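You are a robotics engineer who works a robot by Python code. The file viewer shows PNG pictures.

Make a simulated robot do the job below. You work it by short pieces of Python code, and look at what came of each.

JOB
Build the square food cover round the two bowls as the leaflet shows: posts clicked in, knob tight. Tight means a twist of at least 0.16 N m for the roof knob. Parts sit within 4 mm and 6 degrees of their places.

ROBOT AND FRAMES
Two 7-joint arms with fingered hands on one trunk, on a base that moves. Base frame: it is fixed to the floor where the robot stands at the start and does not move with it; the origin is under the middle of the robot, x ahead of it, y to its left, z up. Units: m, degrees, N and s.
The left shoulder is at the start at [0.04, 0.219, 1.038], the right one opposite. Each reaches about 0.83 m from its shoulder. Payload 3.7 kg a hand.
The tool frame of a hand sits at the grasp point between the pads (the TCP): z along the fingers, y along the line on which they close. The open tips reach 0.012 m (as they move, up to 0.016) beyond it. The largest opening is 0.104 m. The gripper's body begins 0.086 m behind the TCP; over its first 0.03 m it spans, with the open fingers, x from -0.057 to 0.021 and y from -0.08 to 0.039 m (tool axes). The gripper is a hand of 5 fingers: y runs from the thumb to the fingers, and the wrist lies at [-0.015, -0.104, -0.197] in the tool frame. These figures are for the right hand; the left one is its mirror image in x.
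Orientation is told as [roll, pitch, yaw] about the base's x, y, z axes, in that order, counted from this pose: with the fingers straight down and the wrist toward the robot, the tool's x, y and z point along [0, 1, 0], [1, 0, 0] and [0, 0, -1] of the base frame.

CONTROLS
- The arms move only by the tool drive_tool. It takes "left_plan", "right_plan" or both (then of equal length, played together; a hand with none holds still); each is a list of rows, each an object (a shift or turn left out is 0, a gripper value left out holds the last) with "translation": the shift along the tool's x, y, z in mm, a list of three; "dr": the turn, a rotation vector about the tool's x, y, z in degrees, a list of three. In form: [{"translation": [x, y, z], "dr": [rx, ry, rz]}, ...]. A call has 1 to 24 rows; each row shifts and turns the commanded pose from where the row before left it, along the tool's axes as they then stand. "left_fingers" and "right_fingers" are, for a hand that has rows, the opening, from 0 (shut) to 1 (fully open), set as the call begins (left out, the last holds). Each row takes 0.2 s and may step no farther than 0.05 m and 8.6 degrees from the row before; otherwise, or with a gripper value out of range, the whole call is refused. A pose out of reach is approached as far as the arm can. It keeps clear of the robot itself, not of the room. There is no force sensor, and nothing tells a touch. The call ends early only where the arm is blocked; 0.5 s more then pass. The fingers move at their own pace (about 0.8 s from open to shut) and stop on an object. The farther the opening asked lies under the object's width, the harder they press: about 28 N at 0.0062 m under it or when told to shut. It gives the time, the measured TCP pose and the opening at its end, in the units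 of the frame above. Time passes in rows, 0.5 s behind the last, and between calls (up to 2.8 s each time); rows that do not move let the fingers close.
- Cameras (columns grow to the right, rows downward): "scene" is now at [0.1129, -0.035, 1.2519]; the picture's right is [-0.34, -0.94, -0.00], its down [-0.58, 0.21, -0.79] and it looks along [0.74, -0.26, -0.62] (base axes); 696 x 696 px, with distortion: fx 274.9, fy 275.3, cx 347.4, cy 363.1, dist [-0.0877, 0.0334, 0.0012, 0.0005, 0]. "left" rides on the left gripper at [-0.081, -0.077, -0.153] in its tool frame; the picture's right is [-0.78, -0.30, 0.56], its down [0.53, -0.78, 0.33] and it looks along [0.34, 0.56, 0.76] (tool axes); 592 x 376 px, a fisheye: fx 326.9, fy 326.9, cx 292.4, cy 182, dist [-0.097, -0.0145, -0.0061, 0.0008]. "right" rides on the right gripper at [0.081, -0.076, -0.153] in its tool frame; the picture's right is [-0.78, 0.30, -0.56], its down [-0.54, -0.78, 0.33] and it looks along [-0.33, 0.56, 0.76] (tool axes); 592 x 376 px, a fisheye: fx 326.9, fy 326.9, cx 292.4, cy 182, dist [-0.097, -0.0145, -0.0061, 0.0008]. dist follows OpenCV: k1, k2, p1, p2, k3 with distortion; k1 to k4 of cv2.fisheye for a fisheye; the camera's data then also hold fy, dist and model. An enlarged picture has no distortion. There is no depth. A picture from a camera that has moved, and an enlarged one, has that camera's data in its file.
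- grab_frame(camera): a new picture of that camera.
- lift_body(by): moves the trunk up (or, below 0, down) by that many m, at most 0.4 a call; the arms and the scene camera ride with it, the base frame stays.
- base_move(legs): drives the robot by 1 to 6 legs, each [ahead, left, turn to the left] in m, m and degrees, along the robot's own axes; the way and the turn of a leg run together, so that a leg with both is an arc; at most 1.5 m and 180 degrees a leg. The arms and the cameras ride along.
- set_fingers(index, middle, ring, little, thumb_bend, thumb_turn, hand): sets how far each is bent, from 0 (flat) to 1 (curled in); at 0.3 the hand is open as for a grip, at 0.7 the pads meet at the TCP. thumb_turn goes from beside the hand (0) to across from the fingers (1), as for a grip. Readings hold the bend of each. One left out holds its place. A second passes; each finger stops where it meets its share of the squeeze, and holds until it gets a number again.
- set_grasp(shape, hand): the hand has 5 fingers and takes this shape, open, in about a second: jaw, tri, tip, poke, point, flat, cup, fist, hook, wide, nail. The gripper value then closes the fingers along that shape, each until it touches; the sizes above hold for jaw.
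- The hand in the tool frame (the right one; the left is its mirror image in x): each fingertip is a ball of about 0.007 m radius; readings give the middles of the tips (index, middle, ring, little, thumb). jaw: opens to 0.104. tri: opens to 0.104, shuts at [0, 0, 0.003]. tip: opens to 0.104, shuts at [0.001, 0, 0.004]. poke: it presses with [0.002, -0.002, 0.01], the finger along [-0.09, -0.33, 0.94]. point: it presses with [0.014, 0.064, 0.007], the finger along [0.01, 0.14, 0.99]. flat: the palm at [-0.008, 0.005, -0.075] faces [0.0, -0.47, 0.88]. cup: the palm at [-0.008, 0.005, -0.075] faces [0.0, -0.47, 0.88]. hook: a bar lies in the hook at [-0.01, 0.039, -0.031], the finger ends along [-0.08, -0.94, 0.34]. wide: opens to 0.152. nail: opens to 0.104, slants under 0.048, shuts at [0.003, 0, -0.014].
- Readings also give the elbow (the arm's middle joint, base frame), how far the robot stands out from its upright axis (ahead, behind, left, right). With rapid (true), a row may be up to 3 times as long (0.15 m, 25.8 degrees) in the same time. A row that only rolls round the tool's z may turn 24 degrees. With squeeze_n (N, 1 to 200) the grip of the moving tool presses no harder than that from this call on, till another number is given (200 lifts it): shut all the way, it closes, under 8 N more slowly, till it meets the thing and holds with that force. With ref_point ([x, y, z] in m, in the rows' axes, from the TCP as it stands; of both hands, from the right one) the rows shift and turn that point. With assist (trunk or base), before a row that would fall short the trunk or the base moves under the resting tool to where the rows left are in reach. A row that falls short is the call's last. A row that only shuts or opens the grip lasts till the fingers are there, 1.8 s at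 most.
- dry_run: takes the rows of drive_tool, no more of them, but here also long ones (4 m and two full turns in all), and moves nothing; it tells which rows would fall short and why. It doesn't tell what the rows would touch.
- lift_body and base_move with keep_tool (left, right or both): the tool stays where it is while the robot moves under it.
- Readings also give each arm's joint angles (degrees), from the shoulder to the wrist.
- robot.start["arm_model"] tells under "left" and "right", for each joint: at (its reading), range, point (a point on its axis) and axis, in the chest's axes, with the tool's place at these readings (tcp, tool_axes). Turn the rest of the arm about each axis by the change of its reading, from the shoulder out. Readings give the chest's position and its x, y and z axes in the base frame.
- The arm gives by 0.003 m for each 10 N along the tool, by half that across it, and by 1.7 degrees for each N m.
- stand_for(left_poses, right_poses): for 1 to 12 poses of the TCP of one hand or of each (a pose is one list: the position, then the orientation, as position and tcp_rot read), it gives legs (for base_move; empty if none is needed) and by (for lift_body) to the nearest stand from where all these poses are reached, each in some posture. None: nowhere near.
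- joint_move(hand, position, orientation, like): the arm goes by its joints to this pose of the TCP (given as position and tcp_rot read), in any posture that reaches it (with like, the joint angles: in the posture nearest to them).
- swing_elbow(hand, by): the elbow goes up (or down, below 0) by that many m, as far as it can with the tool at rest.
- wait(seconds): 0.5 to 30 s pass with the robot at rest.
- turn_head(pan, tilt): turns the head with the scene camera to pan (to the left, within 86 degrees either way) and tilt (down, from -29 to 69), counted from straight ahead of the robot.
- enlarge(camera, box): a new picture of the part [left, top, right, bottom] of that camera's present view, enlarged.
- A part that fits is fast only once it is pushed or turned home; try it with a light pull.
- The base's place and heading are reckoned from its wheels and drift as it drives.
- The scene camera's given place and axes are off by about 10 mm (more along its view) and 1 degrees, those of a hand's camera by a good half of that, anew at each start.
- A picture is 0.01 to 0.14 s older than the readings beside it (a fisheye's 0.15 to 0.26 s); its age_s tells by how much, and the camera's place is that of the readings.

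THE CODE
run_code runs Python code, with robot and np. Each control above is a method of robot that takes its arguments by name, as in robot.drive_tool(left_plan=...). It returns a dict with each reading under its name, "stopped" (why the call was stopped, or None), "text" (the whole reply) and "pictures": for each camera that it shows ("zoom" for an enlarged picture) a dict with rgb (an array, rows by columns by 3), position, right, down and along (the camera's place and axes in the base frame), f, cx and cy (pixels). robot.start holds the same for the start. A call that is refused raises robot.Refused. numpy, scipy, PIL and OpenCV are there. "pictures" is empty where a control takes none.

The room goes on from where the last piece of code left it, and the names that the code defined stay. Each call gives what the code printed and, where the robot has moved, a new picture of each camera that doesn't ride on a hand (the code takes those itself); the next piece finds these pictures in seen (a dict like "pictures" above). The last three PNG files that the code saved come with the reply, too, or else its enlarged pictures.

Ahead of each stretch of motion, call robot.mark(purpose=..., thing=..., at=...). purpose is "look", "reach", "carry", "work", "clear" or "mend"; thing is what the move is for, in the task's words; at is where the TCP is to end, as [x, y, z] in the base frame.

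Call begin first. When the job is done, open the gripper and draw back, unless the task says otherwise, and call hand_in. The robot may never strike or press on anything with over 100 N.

Request:
begin()

```text
The code runs in /workdir/runs/start0.
clock: 0.0
left_position: [0.4264, -0.0119, 1.0423]
left_tcp_rot: [0.0, 0.0, 0.0]
left_finger_gap: 0.1033
left_shape: jaw
left_bend: [0.3, 0.3, 0.3, 0.3, 0.3, 0.97]
left_fingertips: [[-0.0058, 0.0582, 0.003], [0.011, 0.0589, 0.0042], [0.0279, 0.0601, 0.0005], [0.0435, 0.0569, -0.0193], [0.0002, -0.0597, 0.0023]]
left_joint angles: [109.2, 15.1, -71.3, 104.1, 76.1, -107.1, 84.2]
left_elbow: [0.3304, 0.2826, 1.1462]
right_position: [0.303, -0.3381, 1.1006]
right_tcp_rot: [-0.1, 0.0, 0.0]
right_finger_gap: 0.1035
right_shape: jaw
right_bend: [0.3, 0.3, 0.3, 0.3, 0.3, 0.97]
right_fingertips: [[0.0064, 0.0584, 0.0034], [-0.0106, 0.0587, 0.004], [-0.0278, 0.0591, -0.0003], [-0.0435, 0.057, -0.0188], [0.0004, -0.0588, 0.002]]
right_joint angles: [23.0, 107.8, 27.8, 121.6, -68.5, 91.8, -141.7]
right_elbow: [0.0162, -0.5191, 1.1447]
trunk travel left (down, up): [-0.275, 0.196]
robot x, y, heading: [0.0001, -0.0, 0.2]
stands out: [0.502, 0.41, 0.344, 0.596]
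chest position: [0.0011, -0.0017, 1.0366]
chest axes: [[1.0, 0.0, -0.0005], [0.0, 1.0, 0.0017], [0.0005, -0.0017, 1.0]]
head pan, tilt: [-19.6, 38.2]
at 0 s; pictures: scene
```

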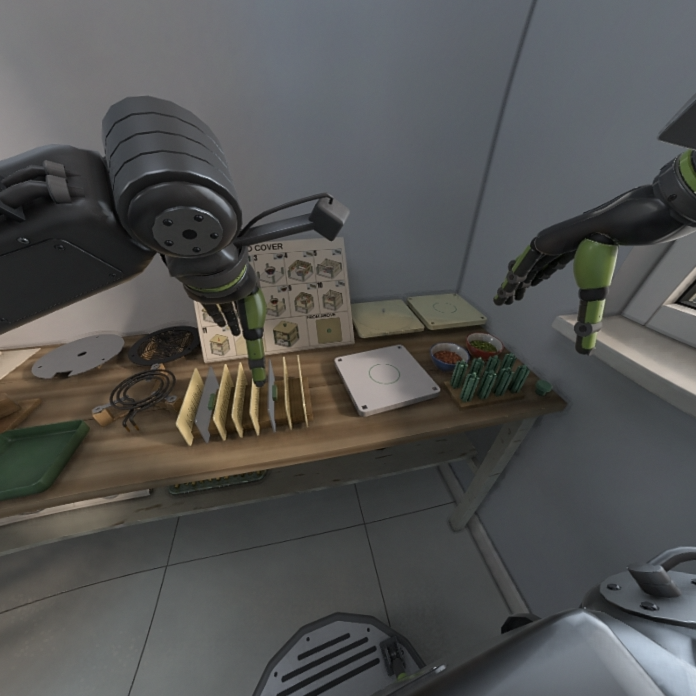

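```python
import numpy as np, json
from PIL import Image
print(robot.start.keys())
print({k:v for k,v in robot.start['pictures']['scene'].items() if k!='rgb'})
print(robot.start['arm_model'])
def save(p,name): Image.fromarray(p['rgb']).save(name)
r=robot.enlarge(camera='scene',box=[190,225,370,375]); print(r['text']); save(r['pictures']['zoom'],'a.png')
r=robot.enlarge(camera='scene',box=[320,270,570,440]); save(r['pictures']['zoom'],'b.png')
r=robot.enlarge(camera='scene',box=[160,330,330,460]); save(r['pictures']['zoom'],'c.png')
print({k:v for k,v in r['pictures']['zoom'].items() if k!='rgb'}, r['pictures']['zoom']['rgb'].shape)
```

```text
dict_keys(['stopped', 'text', 'clock', 'left_position', 'left_tcp_rot', 'left_finger_gap', 'left_shape', 'left_bend', 'left_fingertips', 'left_joint angles', 'left_elbow', 'right_position', 'right_tcp_rot', 'right_finger_gap', 'right_shape', 'right_bend', 'right_fingertips', 'right_joint angles', 'right_elbow', 'trunk travel left (down, up)', 'robot x, y, heading', 'stands out', 'chest position', 'chest axes', 'head pan, tilt', 'pictures', 'arm_model'])
{'position': array([ 0.1129, -0.035 ,  1.2519]), 'right': array([-0.3359, -0.9419, -0.0014]), 'down': array([-0.5827,  0.209 , -0.7853]), 'along': array([ 0.74  , -0.263 , -0.6191]), 'f': 274.9, 'cx': 347.4, 'cy': 363.1, 'fy': 275.3, 'dist': array([-0.0877,  0.0334,  0.0012,  0.0005,  0.    ]), 'model': 'radial', 'age_s': 0.046}
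{'left': {'at': [109.23, 15.07, -71.3, 104.12, 76.13, -107.15, 84.2], 'range': [[-66.0, 170.0], [-23.0, 147.0], [-147.0, 147.0], [2.0, 144.0], [-164.0, 164.0], [-115.0, 115.0], [-172.0, 172.0]], 'point': [[0.0395, 0.1524, 0.0004], [0.0395, 0.2209, 0.0002], [0.1263, 0.2457, 0.0305], [0.3312, 0.2852, 0.1088], [0.3402, 0.1968, 0.1446], [0.3204, 0.0077, 0.2036], [0.3535, 0.0076, 0.1597]], 'axis': [[0.0, -1.0, 0.0017], [-0.3299, 0.0016, 0.944], [-0.9116, -0.2605, -0.3181], [0.3911, -0.311, -0.8662], [0.0996, 0.9499, -0.2961], [-0.7944, -0.1033, -0.5985], [-0.6018, 0.0017, 0.7986]], 'slides': [False, False, False, False, False, False, False], 'tcp': [0.4248, -0.0078, 0.0064], 'tool_axes': [[-0.0007, 1.0, -0.0026], [1.0, 0.0007, 0.0], [0.0, -0.0026, -1.0]]}, 'right': {'at': [23.05, 107.75, 27.83, 121.58, -68.53, 91.78, -141.72], 'range': [[-66.0, 170.0], [-23.0, 147.0], [-147.0, 147.0], [2.0, 144.0], [-164.0, 164.0], [-115.0, 115.0], [-172.0, 172.0]], 'point': [[0.0395, -0.1489, 0.0009], [0.0395, -0.2174, 0.001], [0.0282, -0.308, 0.0278], [0.0144, -0.5165, 0.1056], [0.076, -0.473, 0.1647], [0.1969, -0.3494, 0.2634], [0.23, -0.3495, 0.2195]], 'axis': [[0.0, -1.0, 0.0017], [-0.92, -0.0007, -0.3919], [-0.1195, -0.9519, 0.2821], [-0.7596, 0.2706, 0.5914], [0.6072, 0.6209, 0.4958], [-0.495, 0.7837, -0.3753], [0.6024, -0.0018, -0.7982]], 'slides': [False, False, False, False, False, False, False], 'tcp': [0.3014, -0.3349, 0.0662], 'tool_axes': [[-0.0005, 1.0, -0.0027], [1.0, 0.0005, 0.0007], [0.0007, -0.0027, -1.0]]}}
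3.71 times; it has an f, cx and cy of its own
{'position': array([ 0.1129, -0.035 ,  1.2519]), 'right': array([-0.3359, -0.9419, -0.0014]), 'down': array([-0.5827,  0.209 , -0.7853]), 'along': array([ 0.74  , -0.263 , -0.6191]), 'f': 1072.8, 'cx': 764.0, 'cy': 218.6, 'age_s': 0.046} (696, 696, 3)
at 0 s; pictures: a.png, b.png, c.png
```

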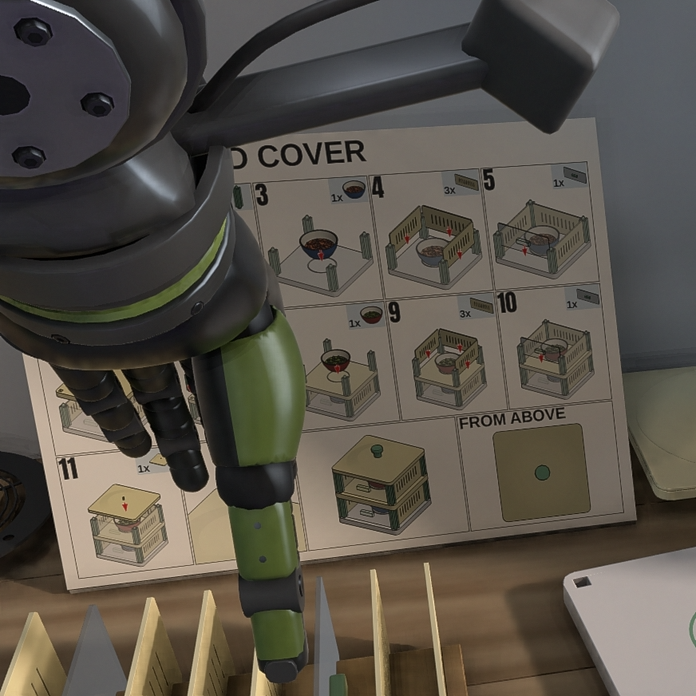

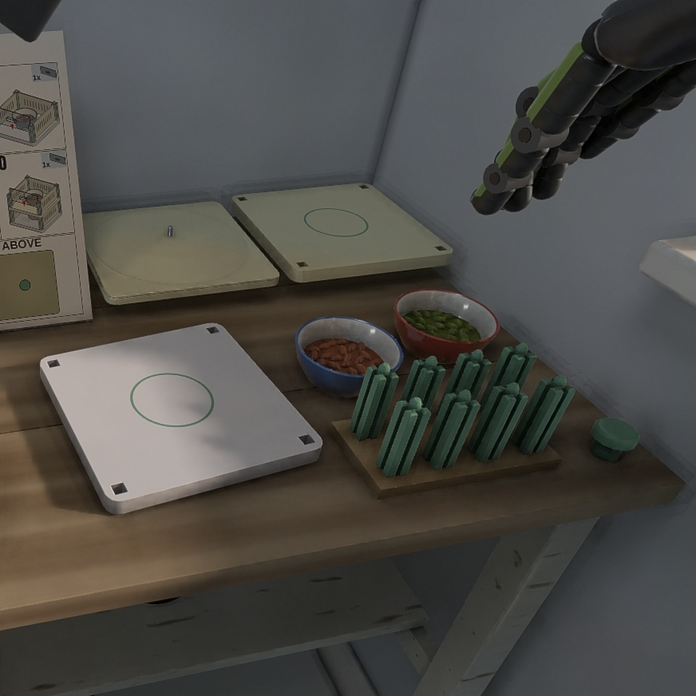

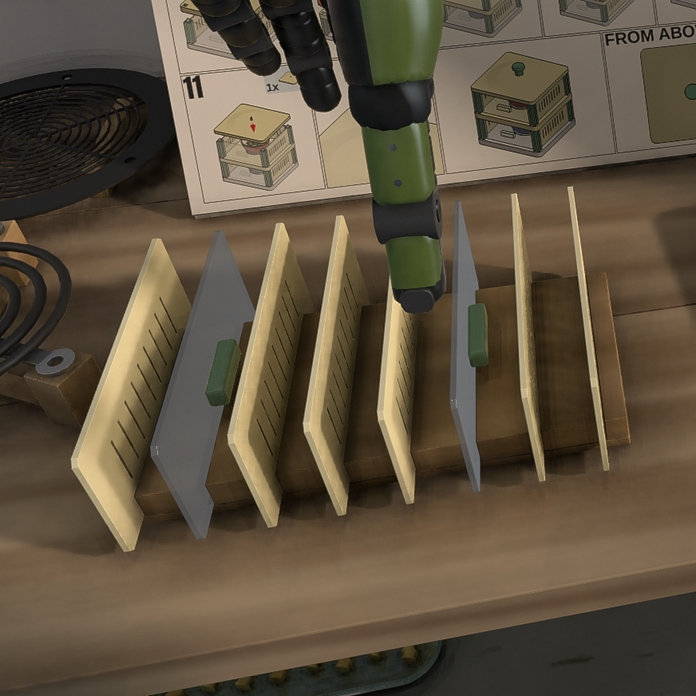

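```python
r=robot.grab_frame(camera='left'); L0=r['pictures']['left']; save(L0,'a.png'); print({k:v for k,v in L0.items() if k!='rgb'})
r=robot.grab_frame(camera='right'); R0=r['pictures']['right']; save(R0,'b.png'); print({k:v for k,v in R0.items() if k!='rgb'})
S0=robot.start['pictures']['scene']
```

```text
{'position': array([ 0.3504, -0.0918,  1.1946]), 'right': array([-0.2958, -0.7764, -0.5565]), 'down': array([-0.7776,  0.5341, -0.3318]), 'along': array([ 0.5549,  0.3347, -0.7617]), 'f': 326.9, 'cx': 292.4, 'cy': 182.0, 'fy': 326.9, 'dist': array([-0.097 , -0.0145, -0.0061,  0.0008]), 'model': 'fisheye', 'age_s': 0.217}
{'position': array([ 0.2266, -0.2582,  1.254 ]), 'right': array([ 0.2959, -0.7766,  0.5562]), 'down': array([-0.7768, -0.5345, -0.333 ]), 'along': array([ 0.5559, -0.3335, -0.7614]), 'f': 326.9, 'cx': 292.4, 'cy': 182.0, 'fy': 326.9, 'dist': array([-0.097 , -0.0145, -0.0061,  0.0008]), 'model': 'fisheye', 'age_s': 0.23}
at 0 s; pictures: a.png, b.png
```

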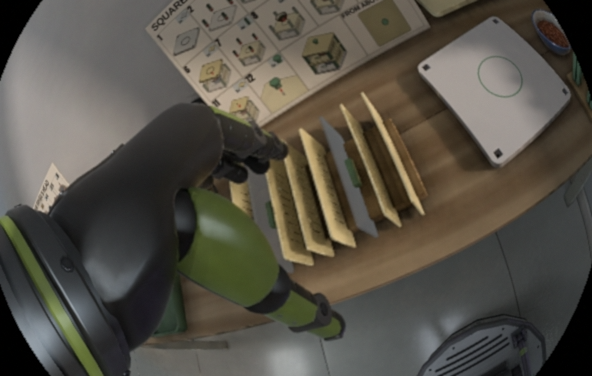

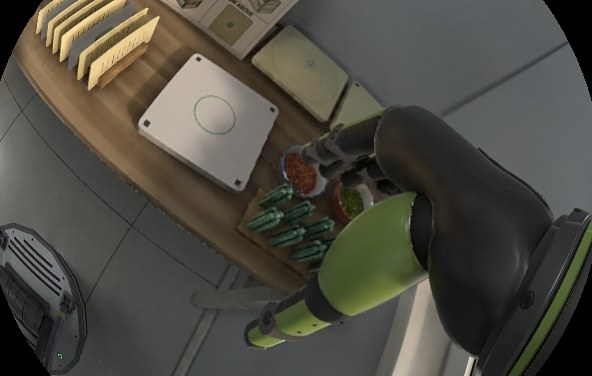

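```python
r=robot.enlarge(camera='left',box=[140,0,300,130]); print(r['text']); save(r['pictures']['zoom'],'a.png')
r=robot.enlarge(camera='left',box=[270,0,430,110]); save(r['pictures']['zoom'],'b.png')
r=robot.enlarge(camera='scene',box=[255,245,355,345]); save(r['pictures']['zoom'],'c.png')
```

```text
2.75 times; it has an f, cx and cy of its own
at 0 s; pictures: a.png, b.png, c.png
```

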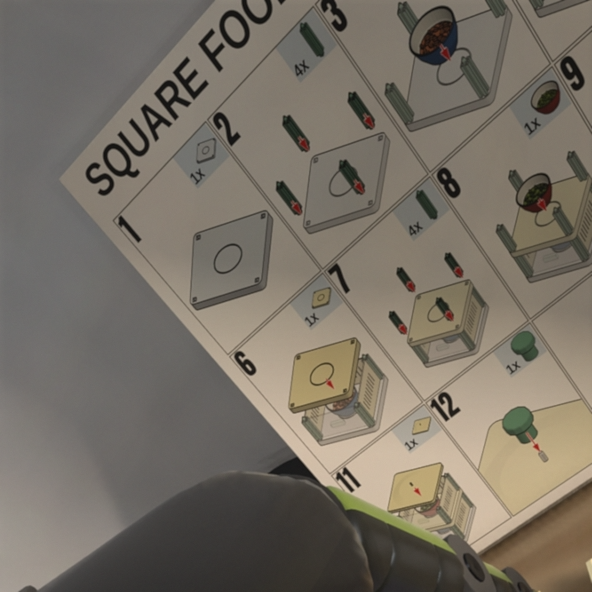

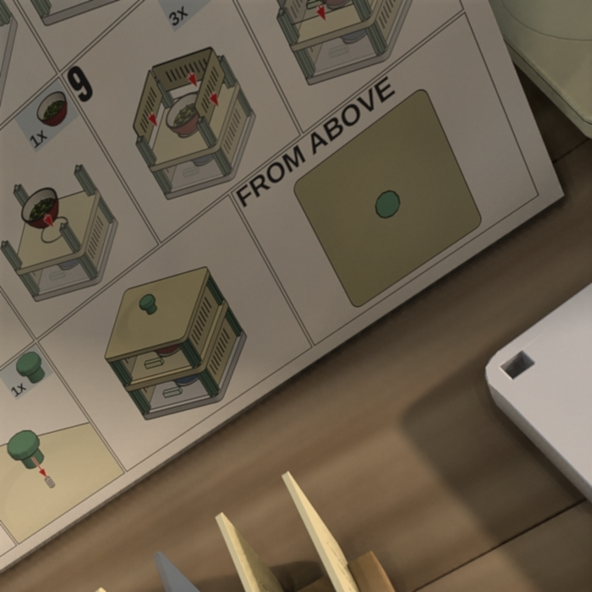

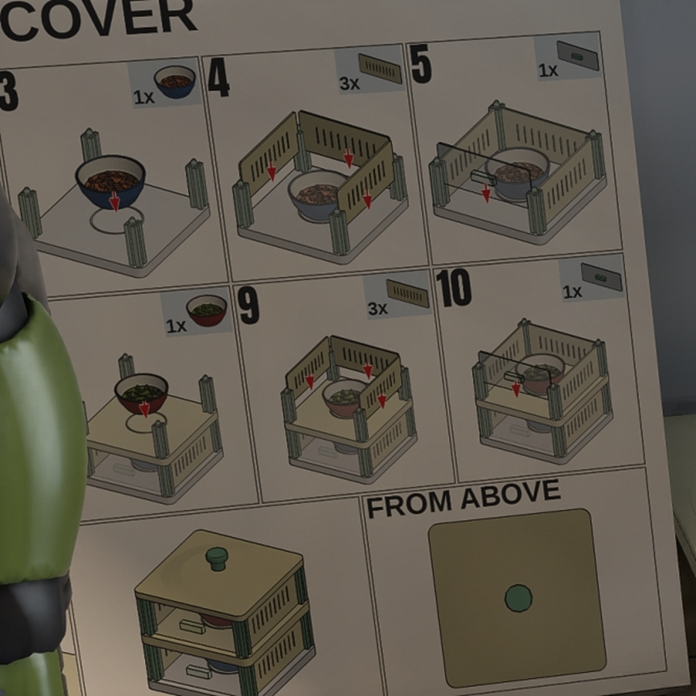

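```python
Z={}
def zoom(cam,box,name=None,key=None):
    r=robot.enlarge(camera=cam,box=[int(b) for b in box]); p=r['pictures']['zoom']
    if name: save(p,name)
    if key: Z[key]=p
    return p
zoom('scene',[440,330,560,420],'a.png','s_posts')
zoom('scene',[330,325,446,425],'b.png','s_base')
zoom('scene',[350,275,490,350],'c.png','s_roof')
for k in Z: print(k,{kk:v for kk,v in Z[k].items() if kk!='rgb'})
```

```text
s_posts {'position': array([ 0.1129, -0.035 ,  1.2519]), 'right': array([-0.3359, -0.9419, -0.0014]), 'down': array([-0.5827,  0.209 , -0.7853]), 'along': array([ 0.74  , -0.263 , -0.6191]), 'f': 1486.6, 'cx': -505.4, 'cy': 281.9, 'age_s': 0.046}
s_base {'position': array([ 0.1129, -0.035 ,  1.2519]), 'right': array([-0.3359, -0.9419, -0.0014]), 'down': array([-0.5827,  0.209 , -0.7853]), 'along': array([ 0.74  , -0.263 , -0.6191]), 'f': 1629.9, 'cx': 103.3, 'cy': 276.6, 'age_s': 0.046}
s_roof {'position': array([ 0.1129, -0.035 ,  1.2519]), 'right': array([-0.3359, -0.9419, -0.0014]), 'down': array([-0.5827,  0.209 , -0.7853]), 'along': array([ 0.74  , -0.263 , -0.6191]), 'f': 1326.0, 'cx': -12.6, 'cy': 598.4, 'age_s': 0.046}
at 0 s; pictures: a.png, b.png, c.png
```

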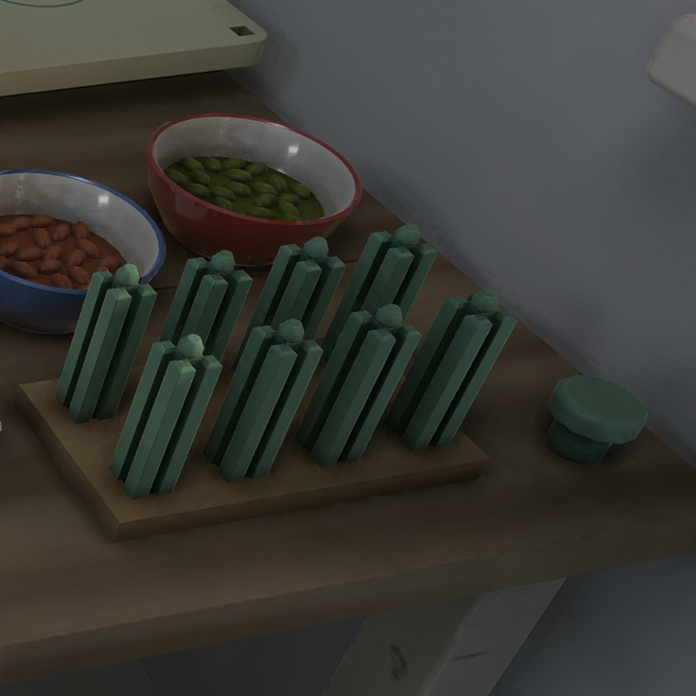

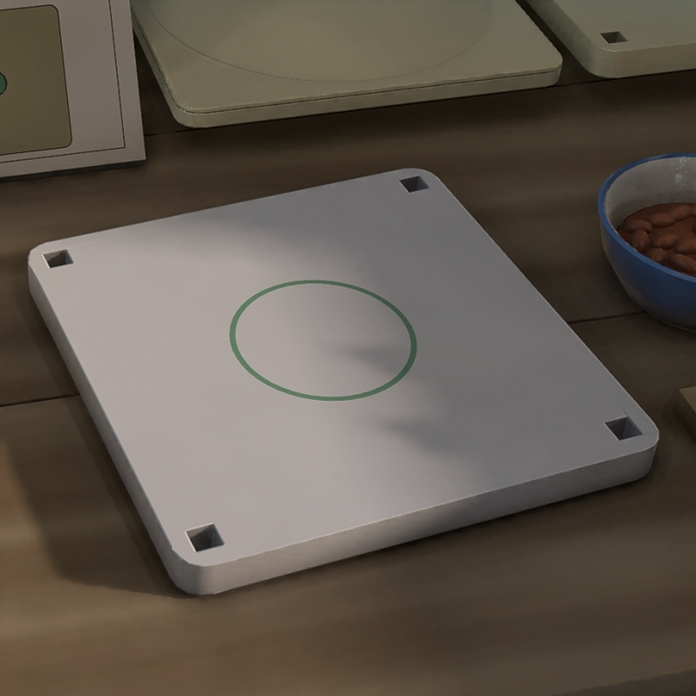

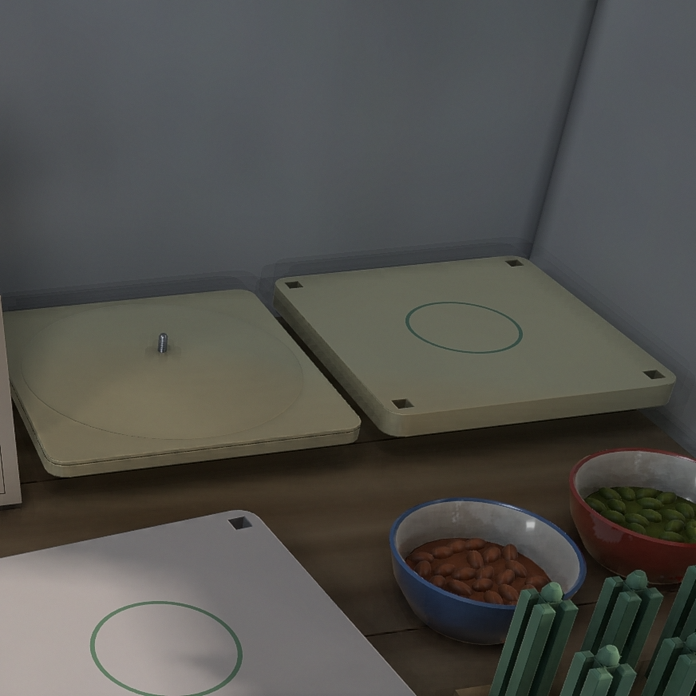

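```python
zoom('right',[235,170,345,280],'a.png','r_posts')
zoom('right',[130,45,290,205],'b.png','r_base')
zoom('right',[245,15,395,145],'c.png','r_roof')
for k in Z: print(k,{kk:v for kk,v in Z[k].items() if kk!='rgb'})
```

```text
s_posts {'position': array([ 0.1129, -0.035 ,  1.2519]), 'right': array([-0.3359, -0.9419, -0.0014]), 'down': array([-0.5827,  0.209 , -0.7853]), 'along': array([ 0.74  , -0.263 , -0.6191]), 'f': 1486.6, 'cx': -505.4, 'cy': 281.9, 'age_s': 0.046}
s_base {'position': array([ 0.1129, -0.035 ,  1.2519]), 'right': array([-0.3359, -0.9419, -0.0014]), 'down': array([-0.5827,  0.209 , -0.7853]), 'along': array([ 0.74  , -0.263 , -0.6191]), 'f': 1629.9, 'cx': 103.3, 'cy': 276.6, 'age_s': 0.046}
s_roof {'position': array([ 0.1129, -0.035 ,  1.2519]), 'right': array([-0.3359, -0.9419, -0.0014]), 'down': array([-0.5827,  0.209 , -0.7853]), 'along': array([ 0.74  , -0.263 , -0.6191]), 'f': 1326.0, 'cx': -12.6, 'cy': 598.4, 'age_s': 0.046}
r_posts {'position': array([ 0.2266, -0.2582,  1.254 ]), 'right': array([ 0.2959, -0.7766,  0.5562]), 'down': array([-0.7768, -0.5345, -0.333 ]), 'along': array([ 0.5559, -0.3335, -0.7614]), 'f': 1668.3, 'cx': 309.1, 'cy': 62.7, 'age_s': 0.23}
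r_base {'position': array([ 0.2266, -0.2582,  1.254 ]), 'right': array([ 0.2959, -0.7766,  0.5562]), 'down': array([-0.7768, -0.5345, -0.333 ]), 'along': array([ 0.5559, -0.3335, -0.7614]), 'f': 962.3, 'cx': 598.8, 'cy': 510.3, 'age_s': 0.23}
r_roof {'position': array([ 0.2266, -0.2582,  1.254 ]), 'right': array([ 0.2959, -0.7766,  0.5562]), 'down': array([-0.7768, -0.5345, -0.333 ]), 'along': array([ 0.5559, -0.3335, -0.7614]), 'f': 1087.6, 'cx': 181.2, 'cy': 692.2, 'age_s': 0.23}
at 0 s; pictures: a.png, b.png, c.png
```

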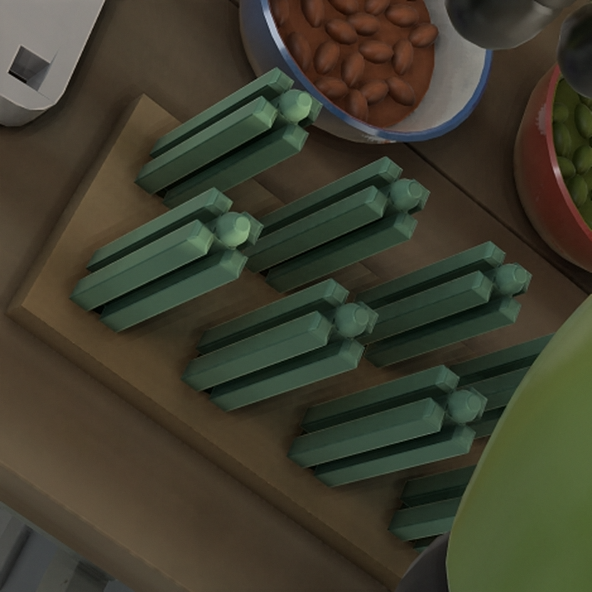

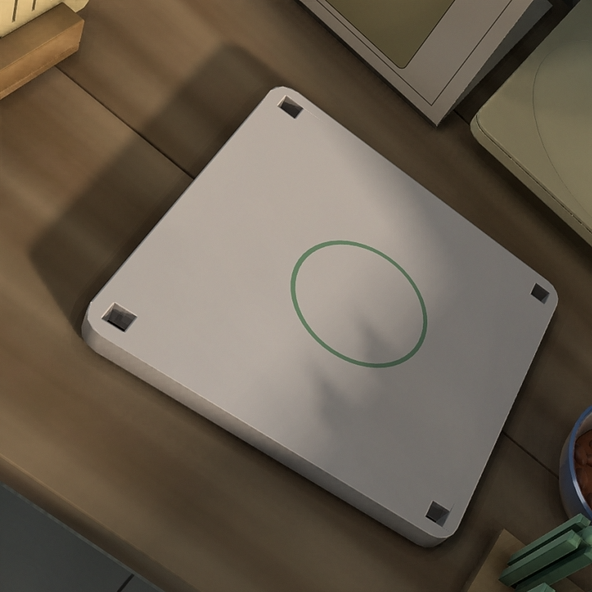

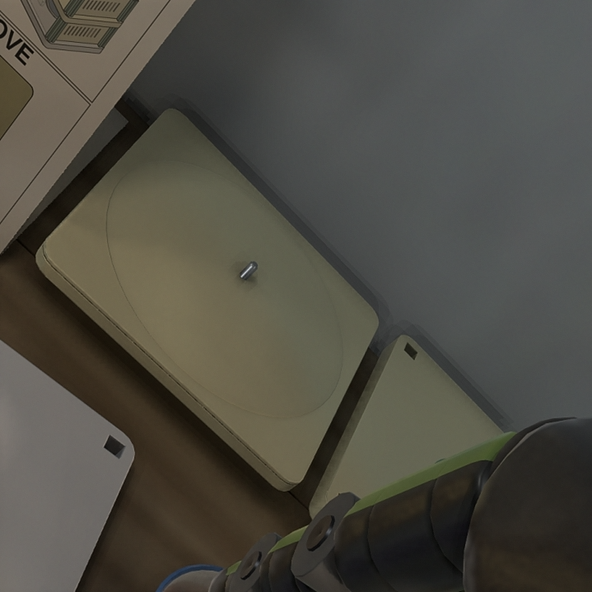

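```python
import cv2
from scipy.spatial.transform import Rotation as Rot
from scipy.optimize import least_squares
np.set_printoptions(precision=4,suppress=True,linewidth=160)
def camR(p): 
    M=np.array([p['right'],p['down'],p['along']]).T
    U,_,V=np.linalg.svd(M); return U@V
def ray(p,uv):
    u,v=uv
    if 'dist' in p and p.get('model'):
        K=np.array([[p['f'],0,p['cx']],[0,p['fy'],p['cy']],[0,0,1.]])
        pt=np.array([[[u,v]]],float)
        if p['model']=='fisheye': x,y=cv2.fisheye.undistortPoints(pt,K,np.array(p['dist'],float)).ravel()
        else: x,y=cv2.undistortPointsIter(pt,K,np.array(p['dist'],float),None,None,(3,100,1e-9)).ravel()
    else: x,y=(u-p['cx'])/p['f'],(v-p['cy'])/p['f']
    d=camR(p)@np.array([x,y,1.]); return np.array(p['position'],float),d/np.linalg.norm(d)
def proj(p,X):
    X=np.atleast_2d(np.array(X,float)); c=(X-p['position'])@camR(p)
    if 'dist' in p and p.get('model'):
        K=np.array([[p['f'],0,p['cx']],[0,p['fy'],p['cy']],[0,0,1.]])
        if p['model']=='fisheye':
            r=np.hypot(c[:,0],c[:,1]); th=np.arctan2(r,c[:,2]); k=p['dist']
            td=th*(1+k[0]*th**2+k[1]*th**4+k[2]*th**6+k[3]*th**8)
            o=np.stack([p['cx']+p['f']*td*c[:,0]/r,p['cy']+p['fy']*td*c[:,1]/r],1)
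        else: o=cv2.projectPoints(c,np.zeros(3),np.zeros(3),K,np.array(p['dist'],float))[0].reshape(-1,2)
    else: o=np.stack([p['cx']+p['f']*c[:,0]/c[:,2],p['cy']+p['f']*c[:,1]/c[:,2]],1)
    return o if len(o)>1 else o[0]
def onz(p,uv,z):
    o,d=ray(p,uv); return o+d*(z-o[2])/d[2]
def tri(*obs):
    A=np.zeros((3,3));b=np.zeros(3);rs=[]
    for p,uv in obs:
        o,d=ray(p,uv); M=np.eye(3)-np.outer(d,d); A+=M;b+=M@o; rs.append((o,M))
    X=np.linalg.solve(A,b); return X,[round(float(np.linalg.norm(M@(X-o)))*1000,1) for o,M in rs]
for n,a,b in [('FL',(59,259),(290,107)),('FR',(414,184),(540,292)),('NR',(624,428),(437,513)),('NL',(204,538),(120,318))]:
    print(n,tri((Z['s_base'],a),(Z['r_base'],b)))
print('stud',tri((Z['s_roof'],(163,335)),(Z['r_roof'],(254,264))))
print('deck FL hole',tri((Z['s_roof'],(294,285)),(Z['r_roof'],(411,351))))
for a,b in [((128,275),(294,105)),((222,261),(405,194)),((316,247),(512,278)),((190,346),(233,229)),((290,330),(352,320)),((389,315),(465,406))]:
    print('post',tri((Z['s_posts'],a),(Z['r_posts'],b)))
zoom('left',[405,5,580,180],'a.png','l_base')
zoom('left',[220,80,440,280],'b.png','l_panels')
zoom('right',[30,0,170,100],'c.png','r_panels')
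```

```text
FL (array([ 0.6118, -0.1907,  0.855 ]), [5.2, 5.2])
FR (array([ 0.614 , -0.3509,  0.8541]), [6.9, 6.9])
NR (array([ 0.4643, -0.3588,  0.8396]), [5.9, 5.9])
NL (array([ 0.4612, -0.1923,  0.8427]), [3.8, 3.8])
stud (array([ 0.7378, -0.3621,  0.9024]), [6.6, 6.6])
deck FL hole (array([ 0.7841, -0.475 ,  0.8964]), [7.7, 7.7])
post (array([ 0.4623, -0.4143,  0.9011]), [6.5, 6.5])
post (array([ 0.4596, -0.4568,  0.899 ]), [6.8, 6.8])
post (array([ 0.4564, -0.4998,  0.8976]), [7.5, 7.5])
post (array([ 0.4236, -0.4132,  0.8957]), [5.9, 5.9])
post (array([ 0.4202, -0.4563,  0.8939]), [6.3, 6.3])
post (array([ 0.4167, -0.5   ,  0.8921]), [6.9, 6.9])
at 0 s; pictures: a.png, b.png, c.png
```

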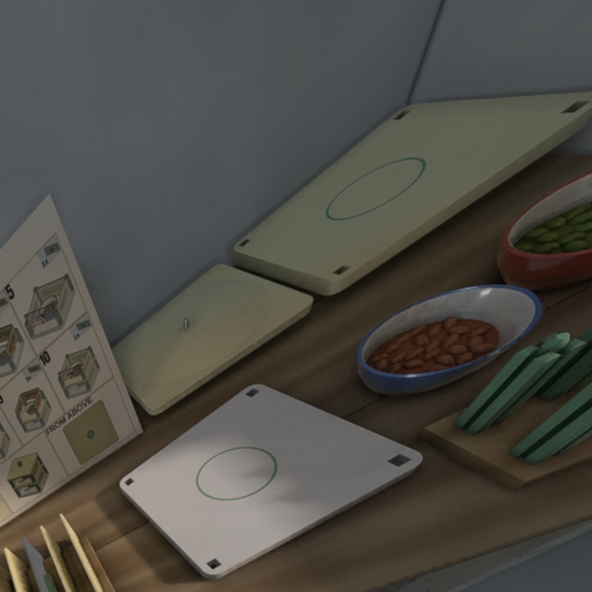

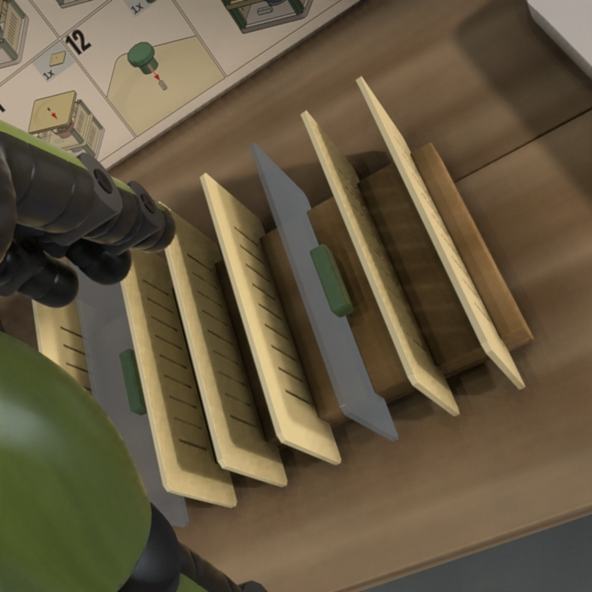

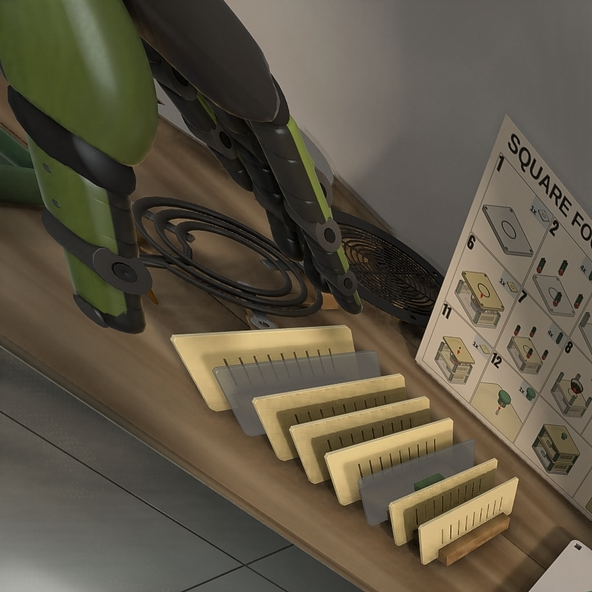

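```python
from PIL import ImageDraw
def zat(cam,X,half=None,name=None,key=None,full=None):
    # enlarged picture centred on a 3D point
    p=full if full is not None else robot.grab_frame(camera=cam)['pictures'][cam]
    u,v=proj(p,X); H,W=p['rgb'].shape[:2]
    half=half or (58 if cam=='scene' else 49)
    u=min(max(u,half),W-half); v=min(max(v,half),H-half)
    return zoom(cam,[round(u-half),round(v-half),round(u+half),round(v+half)],name,key)
def crop(p,c,half,scale,gain=1.0,gam=1.0):
    im=p['rgb'].astype(np.float32)
    M=np.array([[scale,0,-(c[0]-half)*scale],[0,scale,-(c[1]-half)*scale]],np.float32)
    o=cv2.warpAffine(im,M,(int(2*half*scale),int(2*half*scale)),flags=cv2.INTER_CUBIC)
    return (np.clip(o*gain/255,0,1)**gam*255).astype(np.uint8)
def tile(ims,name,cols=None):
    cols=cols or len(ims); h=max(i.shape[0] for i in ims); w=max(i.shape[1] for i in ims)
    rows=(len(ims)+cols-1)//cols; o=np.zeros((rows*h,cols*w,3),np.uint8)
    for k,i in enumerate(ims): o[k//cols*h:k//cols*h+i.shape[0],k%cols*w:k%cols*w+i.shape[1]]=i
    Image.fromarray(o).save(name)
p=zoom('right',[110,80,208,178],None,'r_NL')
tile([crop(Z['s_base'],(204,538),40,6),crop(Z['s_base'],(624,428),40,6),crop(Z['r_posts'],(40,66),40,6),crop(p,proj(p,onz(Z['r_base'],(120,318),0.84)),40,6)],'a.png',2)
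tile([crop(Z['r_posts'],(170,260),110,4,2.0),crop(Z['s_posts'],(165,415),110,4,2.0)],'b.png')
p=zoom('left',[200,0,250,60],'c.png')
```

```text
at 0 s; pictures: a.png, b.png, c.png
```

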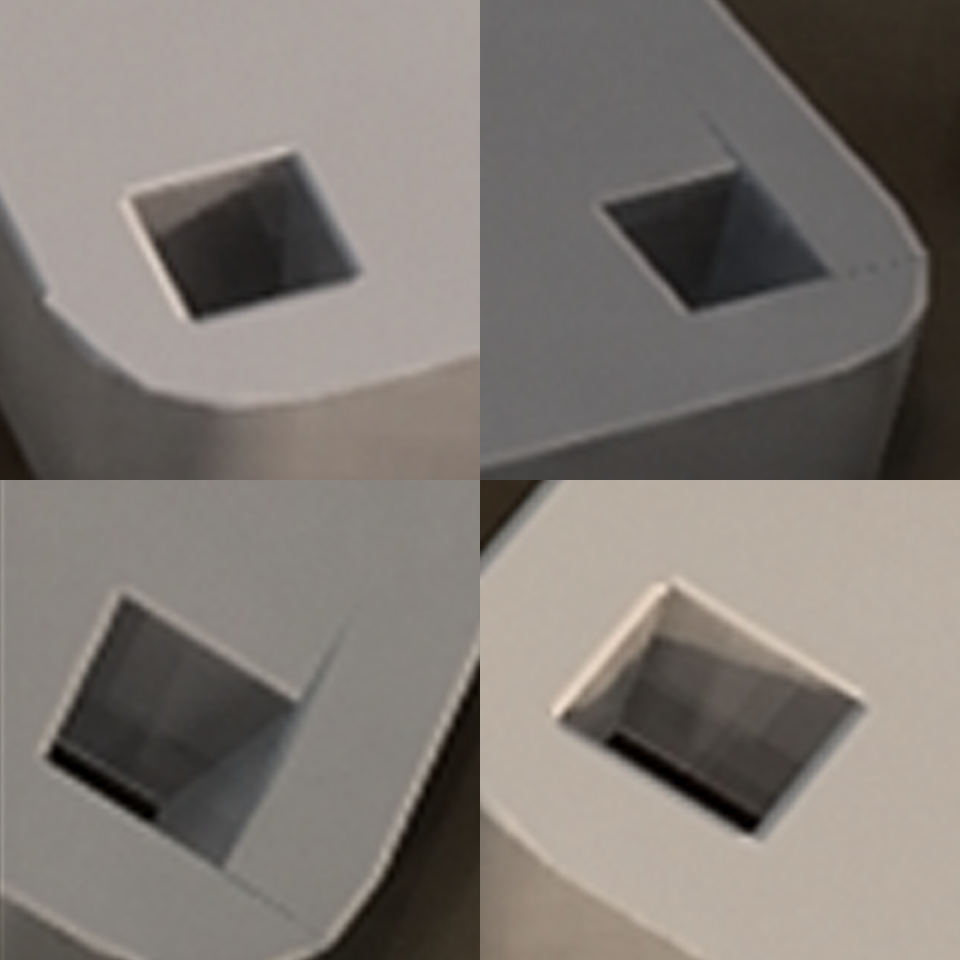

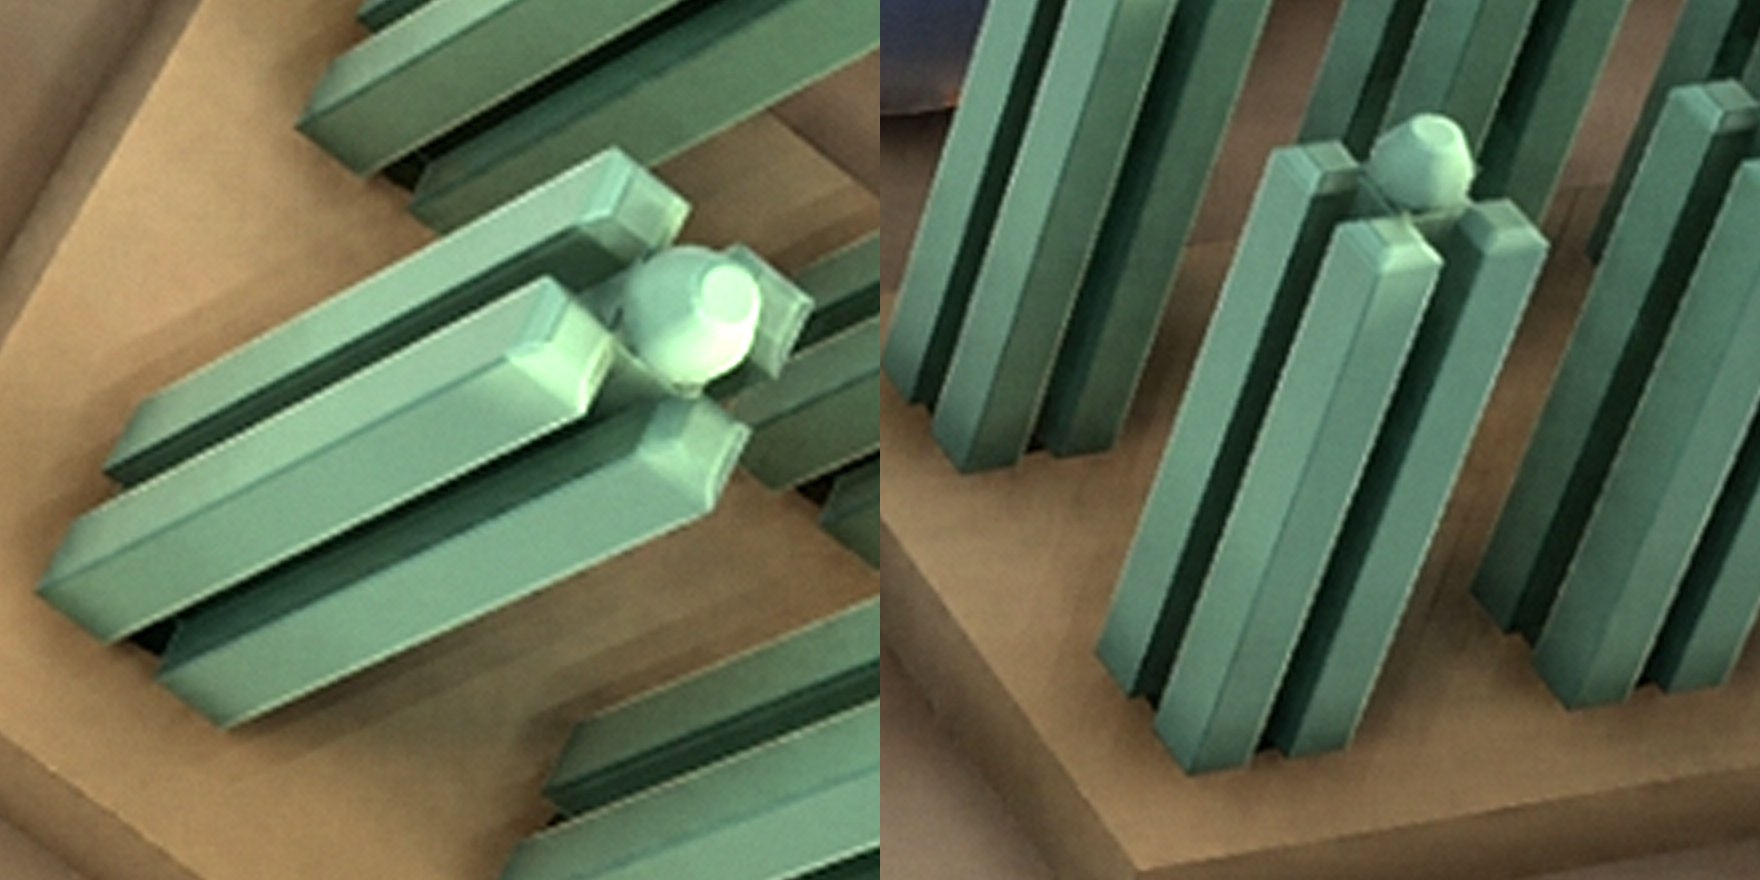

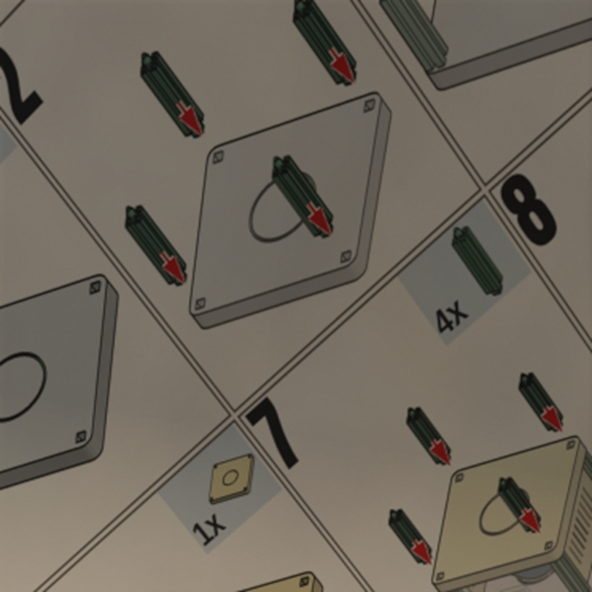

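```python
CAL={c:np.zeros(6) for c in ('scene','left','right')}
SHOT={}   # per-shot pose correction
_id=[0]
def geo(p): return {k:v for k,v in p.items() if k!='rgb'}
def tag(p,cam):
    p['cam']=cam; p['shot']=(cam,)+tuple(np.round(p['position'],4))+tuple(np.round(p['along'],3)); return p
def cor(p,cal=None,sh=None):
    d=CAL[p['cam']] if cal is None else cal
    s=SHOT.get(p['shot'],np.zeros(6)) if sh is None else sh
    d=d+s
    R=camR(p); q=dict(p); q['position']=np.array(p['position'])+R@d[3:]
    R2=R@Rot.from_rotvec(d[:3]).as_matrix(); q['right'],q['down'],q['along']=R2.T
    return q
def zoom(cam,box,name=None,key=None):
    r=robot.enlarge(camera=cam,box=[int(b) for b in box]); p=tag(r['pictures']['zoom'],cam)
    if name: save(p,name)
    if key: Z[key]=p
    return p
def grab(cam,name=None):
    p=tag(robot.grab_frame(camera=cam)['pictures'][cam],cam)
    if name: save(p,name)
    return p
for k in Z: tag(Z[k],{'s':'scene','r':'right','l':'left'}[k[0]])
tag(S0,'scene');tag(L0,'left');tag(R0,'right')
def zat(full,X,half=None,name=None,key=None):
    cam=full['cam']; u,v=proj(cor(full),X); H,W=full['rgb'].shape[:2]
    half=half or (58 if cam=='scene' else 49)
    u=int(round(min(max(u,half),W-half))); v=int(round(min(max(v,half),H-half)))
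    return zoom(cam,[u-half,v-half,u+half,v+half],name,key)
def rect(p,o,ex,ey,hx,hy,res):
    # picture laid on a plane; columns along ex, rows along ey
    a=np.arange(-hx,hx+res/2,res); b=np.arange(-hy,hy+res/2,res)
    X=np.array(o)[None,None]+a[None,:,None]*np.array(ex)+b[:,None,None]*np.array(ey)
    uv=proj(p,X.reshape(-1,3)).reshape(len(b),len(a),2).astype(np.float32)
    return cv2.remap(p['rgb'],uv[...,0],uv[...,1],cv2.INTER_CUBIC),a,b
def axes(yaw):
    c,s=np.cos(np.radians(yaw)),np.sin(np.radians(yaw)); return np.array([c,s,0.]),np.array([-s,c,0.])
def hole_fit(p,uv,z,yaw=0,dbg=None):
    q=cor(p); X=onz(q,uv,z); ex,ey=axes(yaw)
    for it in range(2):
        im,a,b=rect(q,X,-ey,-ex,0.0085,0.0085,0.0001); g=cv2.GaussianBlur(im.astype(np.float32).mean(2),(0,0),1.0)
        n=len(a); m=n//2; e=[]
        for prof in (g[m-25:m+25].mean(0),g[:,m-25:m+25].mean(1)):
            d=np.gradient(prof)
            i0=m-70+np.argmin(d[m-70:m-25]); i1=m+25+np.argmax(d[m+25:m+70])
            f=lambda i: i+0.5*(d[i-1]-d[i+1])/(d[i-1]-2*d[i]+d[i+1])
            e.append((a[0]+f(i0)*1e-4,a[0]+f(i1)*1e-4))
        X=X-ey*np.mean(e[0])-ex*np.mean(e[1])
    if dbg is not None:
        im=im.copy(); cv2.rectangle(im,(int((e[0][0]-a[0])*1e4),int((e[1][0]-a[0])*1e4)),(int((e[0][1]-a[0])*1e4),int((e[1][1]-a[0])*1e4)),(255,0,0),1); dbg.append(im)
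    return proj(q,X),(round((e[0][1]-e[0][0])*1e3,2),round((e[1][1]-e[1][0])*1e3,2))
def ring_fit(p,uv,z,r0=0.03):
    q=cor(p); X=onz(q,uv,z)
    for it in range(3):
        th=np.linspace(0,2*np.pi,120,endpoint=False); w=0.006 if it==0 else 0.003; rr=np.arange(r0-w,r0+w,0.0001)
        P=X+np.stack([np.cos(th)[:,None]*rr,np.sin(th)[:,None]*rr,0*th[:,None]*rr],-1)
        u=proj(q,P.reshape(-1,3)).reshape(len(th),len(rr),2).astype(np.float32)
        im=cv2.remap(p['rgb'].astype(np.float32),u[...,0],u[...,1],cv2.INTER_LINEAR)
        s=im[...,0]; bg=np.median(s,1,keepdims=True); s=(bg-s)/(bg+1); ok=s.max(1)>0.15
        s=np.clip(s-0.5*s.max(1,keepdims=True),0,None); rad=(s*rr).sum(1)/(s.sum(1)+1e-9)
        t=th[ok]; A=np.stack([np.ones_like(t),np.cos(t),np.sin(t),np.cos(2*t),np.sin(2*t)],1)
        c=least_squares(lambda c:(A@c-rad[ok])*1e3,[r0,0,0,0,0],loss='soft_l1',f_scale=0.1).x
        X=X+[c[1],c[2],0]; r0=c[0]
    return proj(q,X),round(r0*1e3,2),int(ok.sum())
OBS=[]  # (geo, name, uv, sigma_px)
def add(p,name,uv,sig=1.0): OBS.append((geo(p),name,np.array(uv,float),sig))
dbg=[]
for key,z,pts in [('s_base',0.84,{'bFL':(59,259),'bFR':(414,184),'bNR':(624,428),'bNL':(204,538),'bC':(323,340)}),
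                  ('r_base',0.84,{'bFL':(290,107),'bFR':(540,292),'bNR':(437,513),'bNL':(120,318),'bC':(359,303)}),
                  ('l_base',0.84,{'bFL':(130,482),'bFR':(252,393),'bNR':(400,460),'bNL':(213,563),'bC':(236,473)}),
                  ('s_roof',0.88,{'dFL':(294,285),'dFR':(514,263),'dNR':(654,374),'dNL':(403,404),'dC':(464,327)}),
                  ('l_base',0.88,{'dFL':(245,243),'dFR':(401,115),'dNR':(575,106),'dNL':(340,269),'dC':(376,188)}),
                  ('r_roof',0.88,{'dFL':(411,351)})]:
    for n,uv in pts.items():
        r=ring_fit(Z[key],uv,z) if n[1]=='C' else hole_fit(Z[key],uv,z,0,dbg)
        print(key,n,uv,r,onz(Z[key],r[0],z)); add(Z[key],n,r[0],0.5)
tile(dbg,'a.png',8)
```

```text
s_base bFL (59, 259) (array([ 57.8119, 258.1769]), (np.float64(10.16), np.float64(9.88))) [ 0.6232 -0.1964  0.84  ]
s_base bFR (414, 184) (array([413.9428, 183.5697]), (np.float64(10.2), np.float64(9.87))) [ 0.6214 -0.3608  0.84  ]
s_base bNR (624, 428) (array([623.5088, 427.8949]), (np.float64(10.19), np.float64(9.89))) [ 0.4571 -0.3587  0.84  ]
s_base bNL (204, 538) (array([204.699 , 537.3613]), (np.float64(10.33), np.float64(9.92))) [ 0.459  -0.1944  0.84  ]
s_base bC (323, 340) (array([322.2785, 337.2595]), np.float64(35.14), 120) [ 0.5405 -0.2775  0.84  ]
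r_base bFL (290, 107) (array([290.0521, 106.8017]), (np.float64(10.25), np.float64(9.98))) [ 0.6336 -0.1859  0.84  ]
r_base bFR (540, 292) (array([539.781 , 293.1329]), (np.float64(10.37), np.float64(9.97))) [ 0.6364 -0.3532  0.84  ]
r_base bNR (437, 513) (array([437.3674, 513.5245]), (np.float64(10.32), np.float64(10.07))) [ 0.4702 -0.3574  0.84  ]
r_base bNL (120, 318) (array([118.7795, 316.9468]), (np.float64(10.3), np.float64(10.12))) [ 0.467  -0.1895  0.84  ]
r_base bC (359, 303) (array([361.2079, 302.8489]), np.float64(35.72), 120) [ 0.5522 -0.2715  0.84  ]
l_base bFL (130, 482) (array([128.7031, 481.3621]), (np.float64(9.48), np.float64(9.04))) [ 0.6416 -0.1907  0.84  ]
l_base bFR (252, 393) (array([251.9402, 392.4064]), (np.float64(9.57), np.float64(9.52))) [ 0.6424 -0.355   0.84  ]
l_base bNR (400, 460) (array([398.6642, 459.8384]), (np.float64(9.67), np.float64(9.59))) [ 0.4771 -0.3556  0.84  ]
l_base bNL (213, 563) (array([213.2276, 563.4436]), (np.float64(9.61), np.float64(9.55))) [ 0.4759 -0.1919  0.84  ]
l_base bC (236, 473) (array([233.45  , 472.9129]), np.float64(35.26), 112) [ 0.5594 -0.2733  0.84  ]
s_roof dFL (294, 285) (array([293.3828, 284.3954]), (np.float64(9.35), np.float64(8.95))) [ 0.7997 -0.4896  0.88  ]
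s_roof dFR (514, 263) (array([514.0464, 262.7514]), (np.float64(9.26), np.float64(9.06))) [ 0.7793 -0.6447  0.88  ]
s_roof dNR (654, 374) (array([653.5359, 374.0148]), (np.float64(9.3), np.float64(9.22))) [ 0.6245 -0.6243  0.88  ]
s_roof dNL (403, 404) (array([402.078 , 403.1977]), (np.float64(9.48), np.float64(9.32))) [ 0.6448 -0.4692  0.88  ]
s_roof dC (464, 327) (array([463.0775, 326.3382]), np.float64(33.44), 120) [ 0.7124 -0.5572  0.88  ]
l_base dFL (245, 243) (array([243.8519, 242.5182]), (np.float64(9.41), np.float64(8.2))) [ 0.832  -0.4805  0.88  ]
l_base dFR (401, 115) (array([401.2296, 114.8918]), (np.float64(8.69), np.float64(8.12))) [ 0.8132 -0.6335  0.88  ]
l_base dNR (575, 106) (array([575.0618, 106.437 ]), (np.float64(8.89), np.float64(8.98))) [ 0.6577 -0.6146  0.88  ]
l_base dNL (340, 269) (array([340.6345, 269.8156]), (np.float64(9.04), np.float64(8.74))) [ 0.6757 -0.4621  0.88  ]
l_base dC (376, 188) (array([371.8972, 189.6676]), np.float64(33.25), 73) [ 0.7448 -0.5481  0.88  ]
r_roof dFL (411, 351) (array([410.3157, 350.7609]), (np.float64(9.51), np.float64(9.13))) [ 0.824  -0.4864  0.88  ]
at 0 s; pictures: a.png
```

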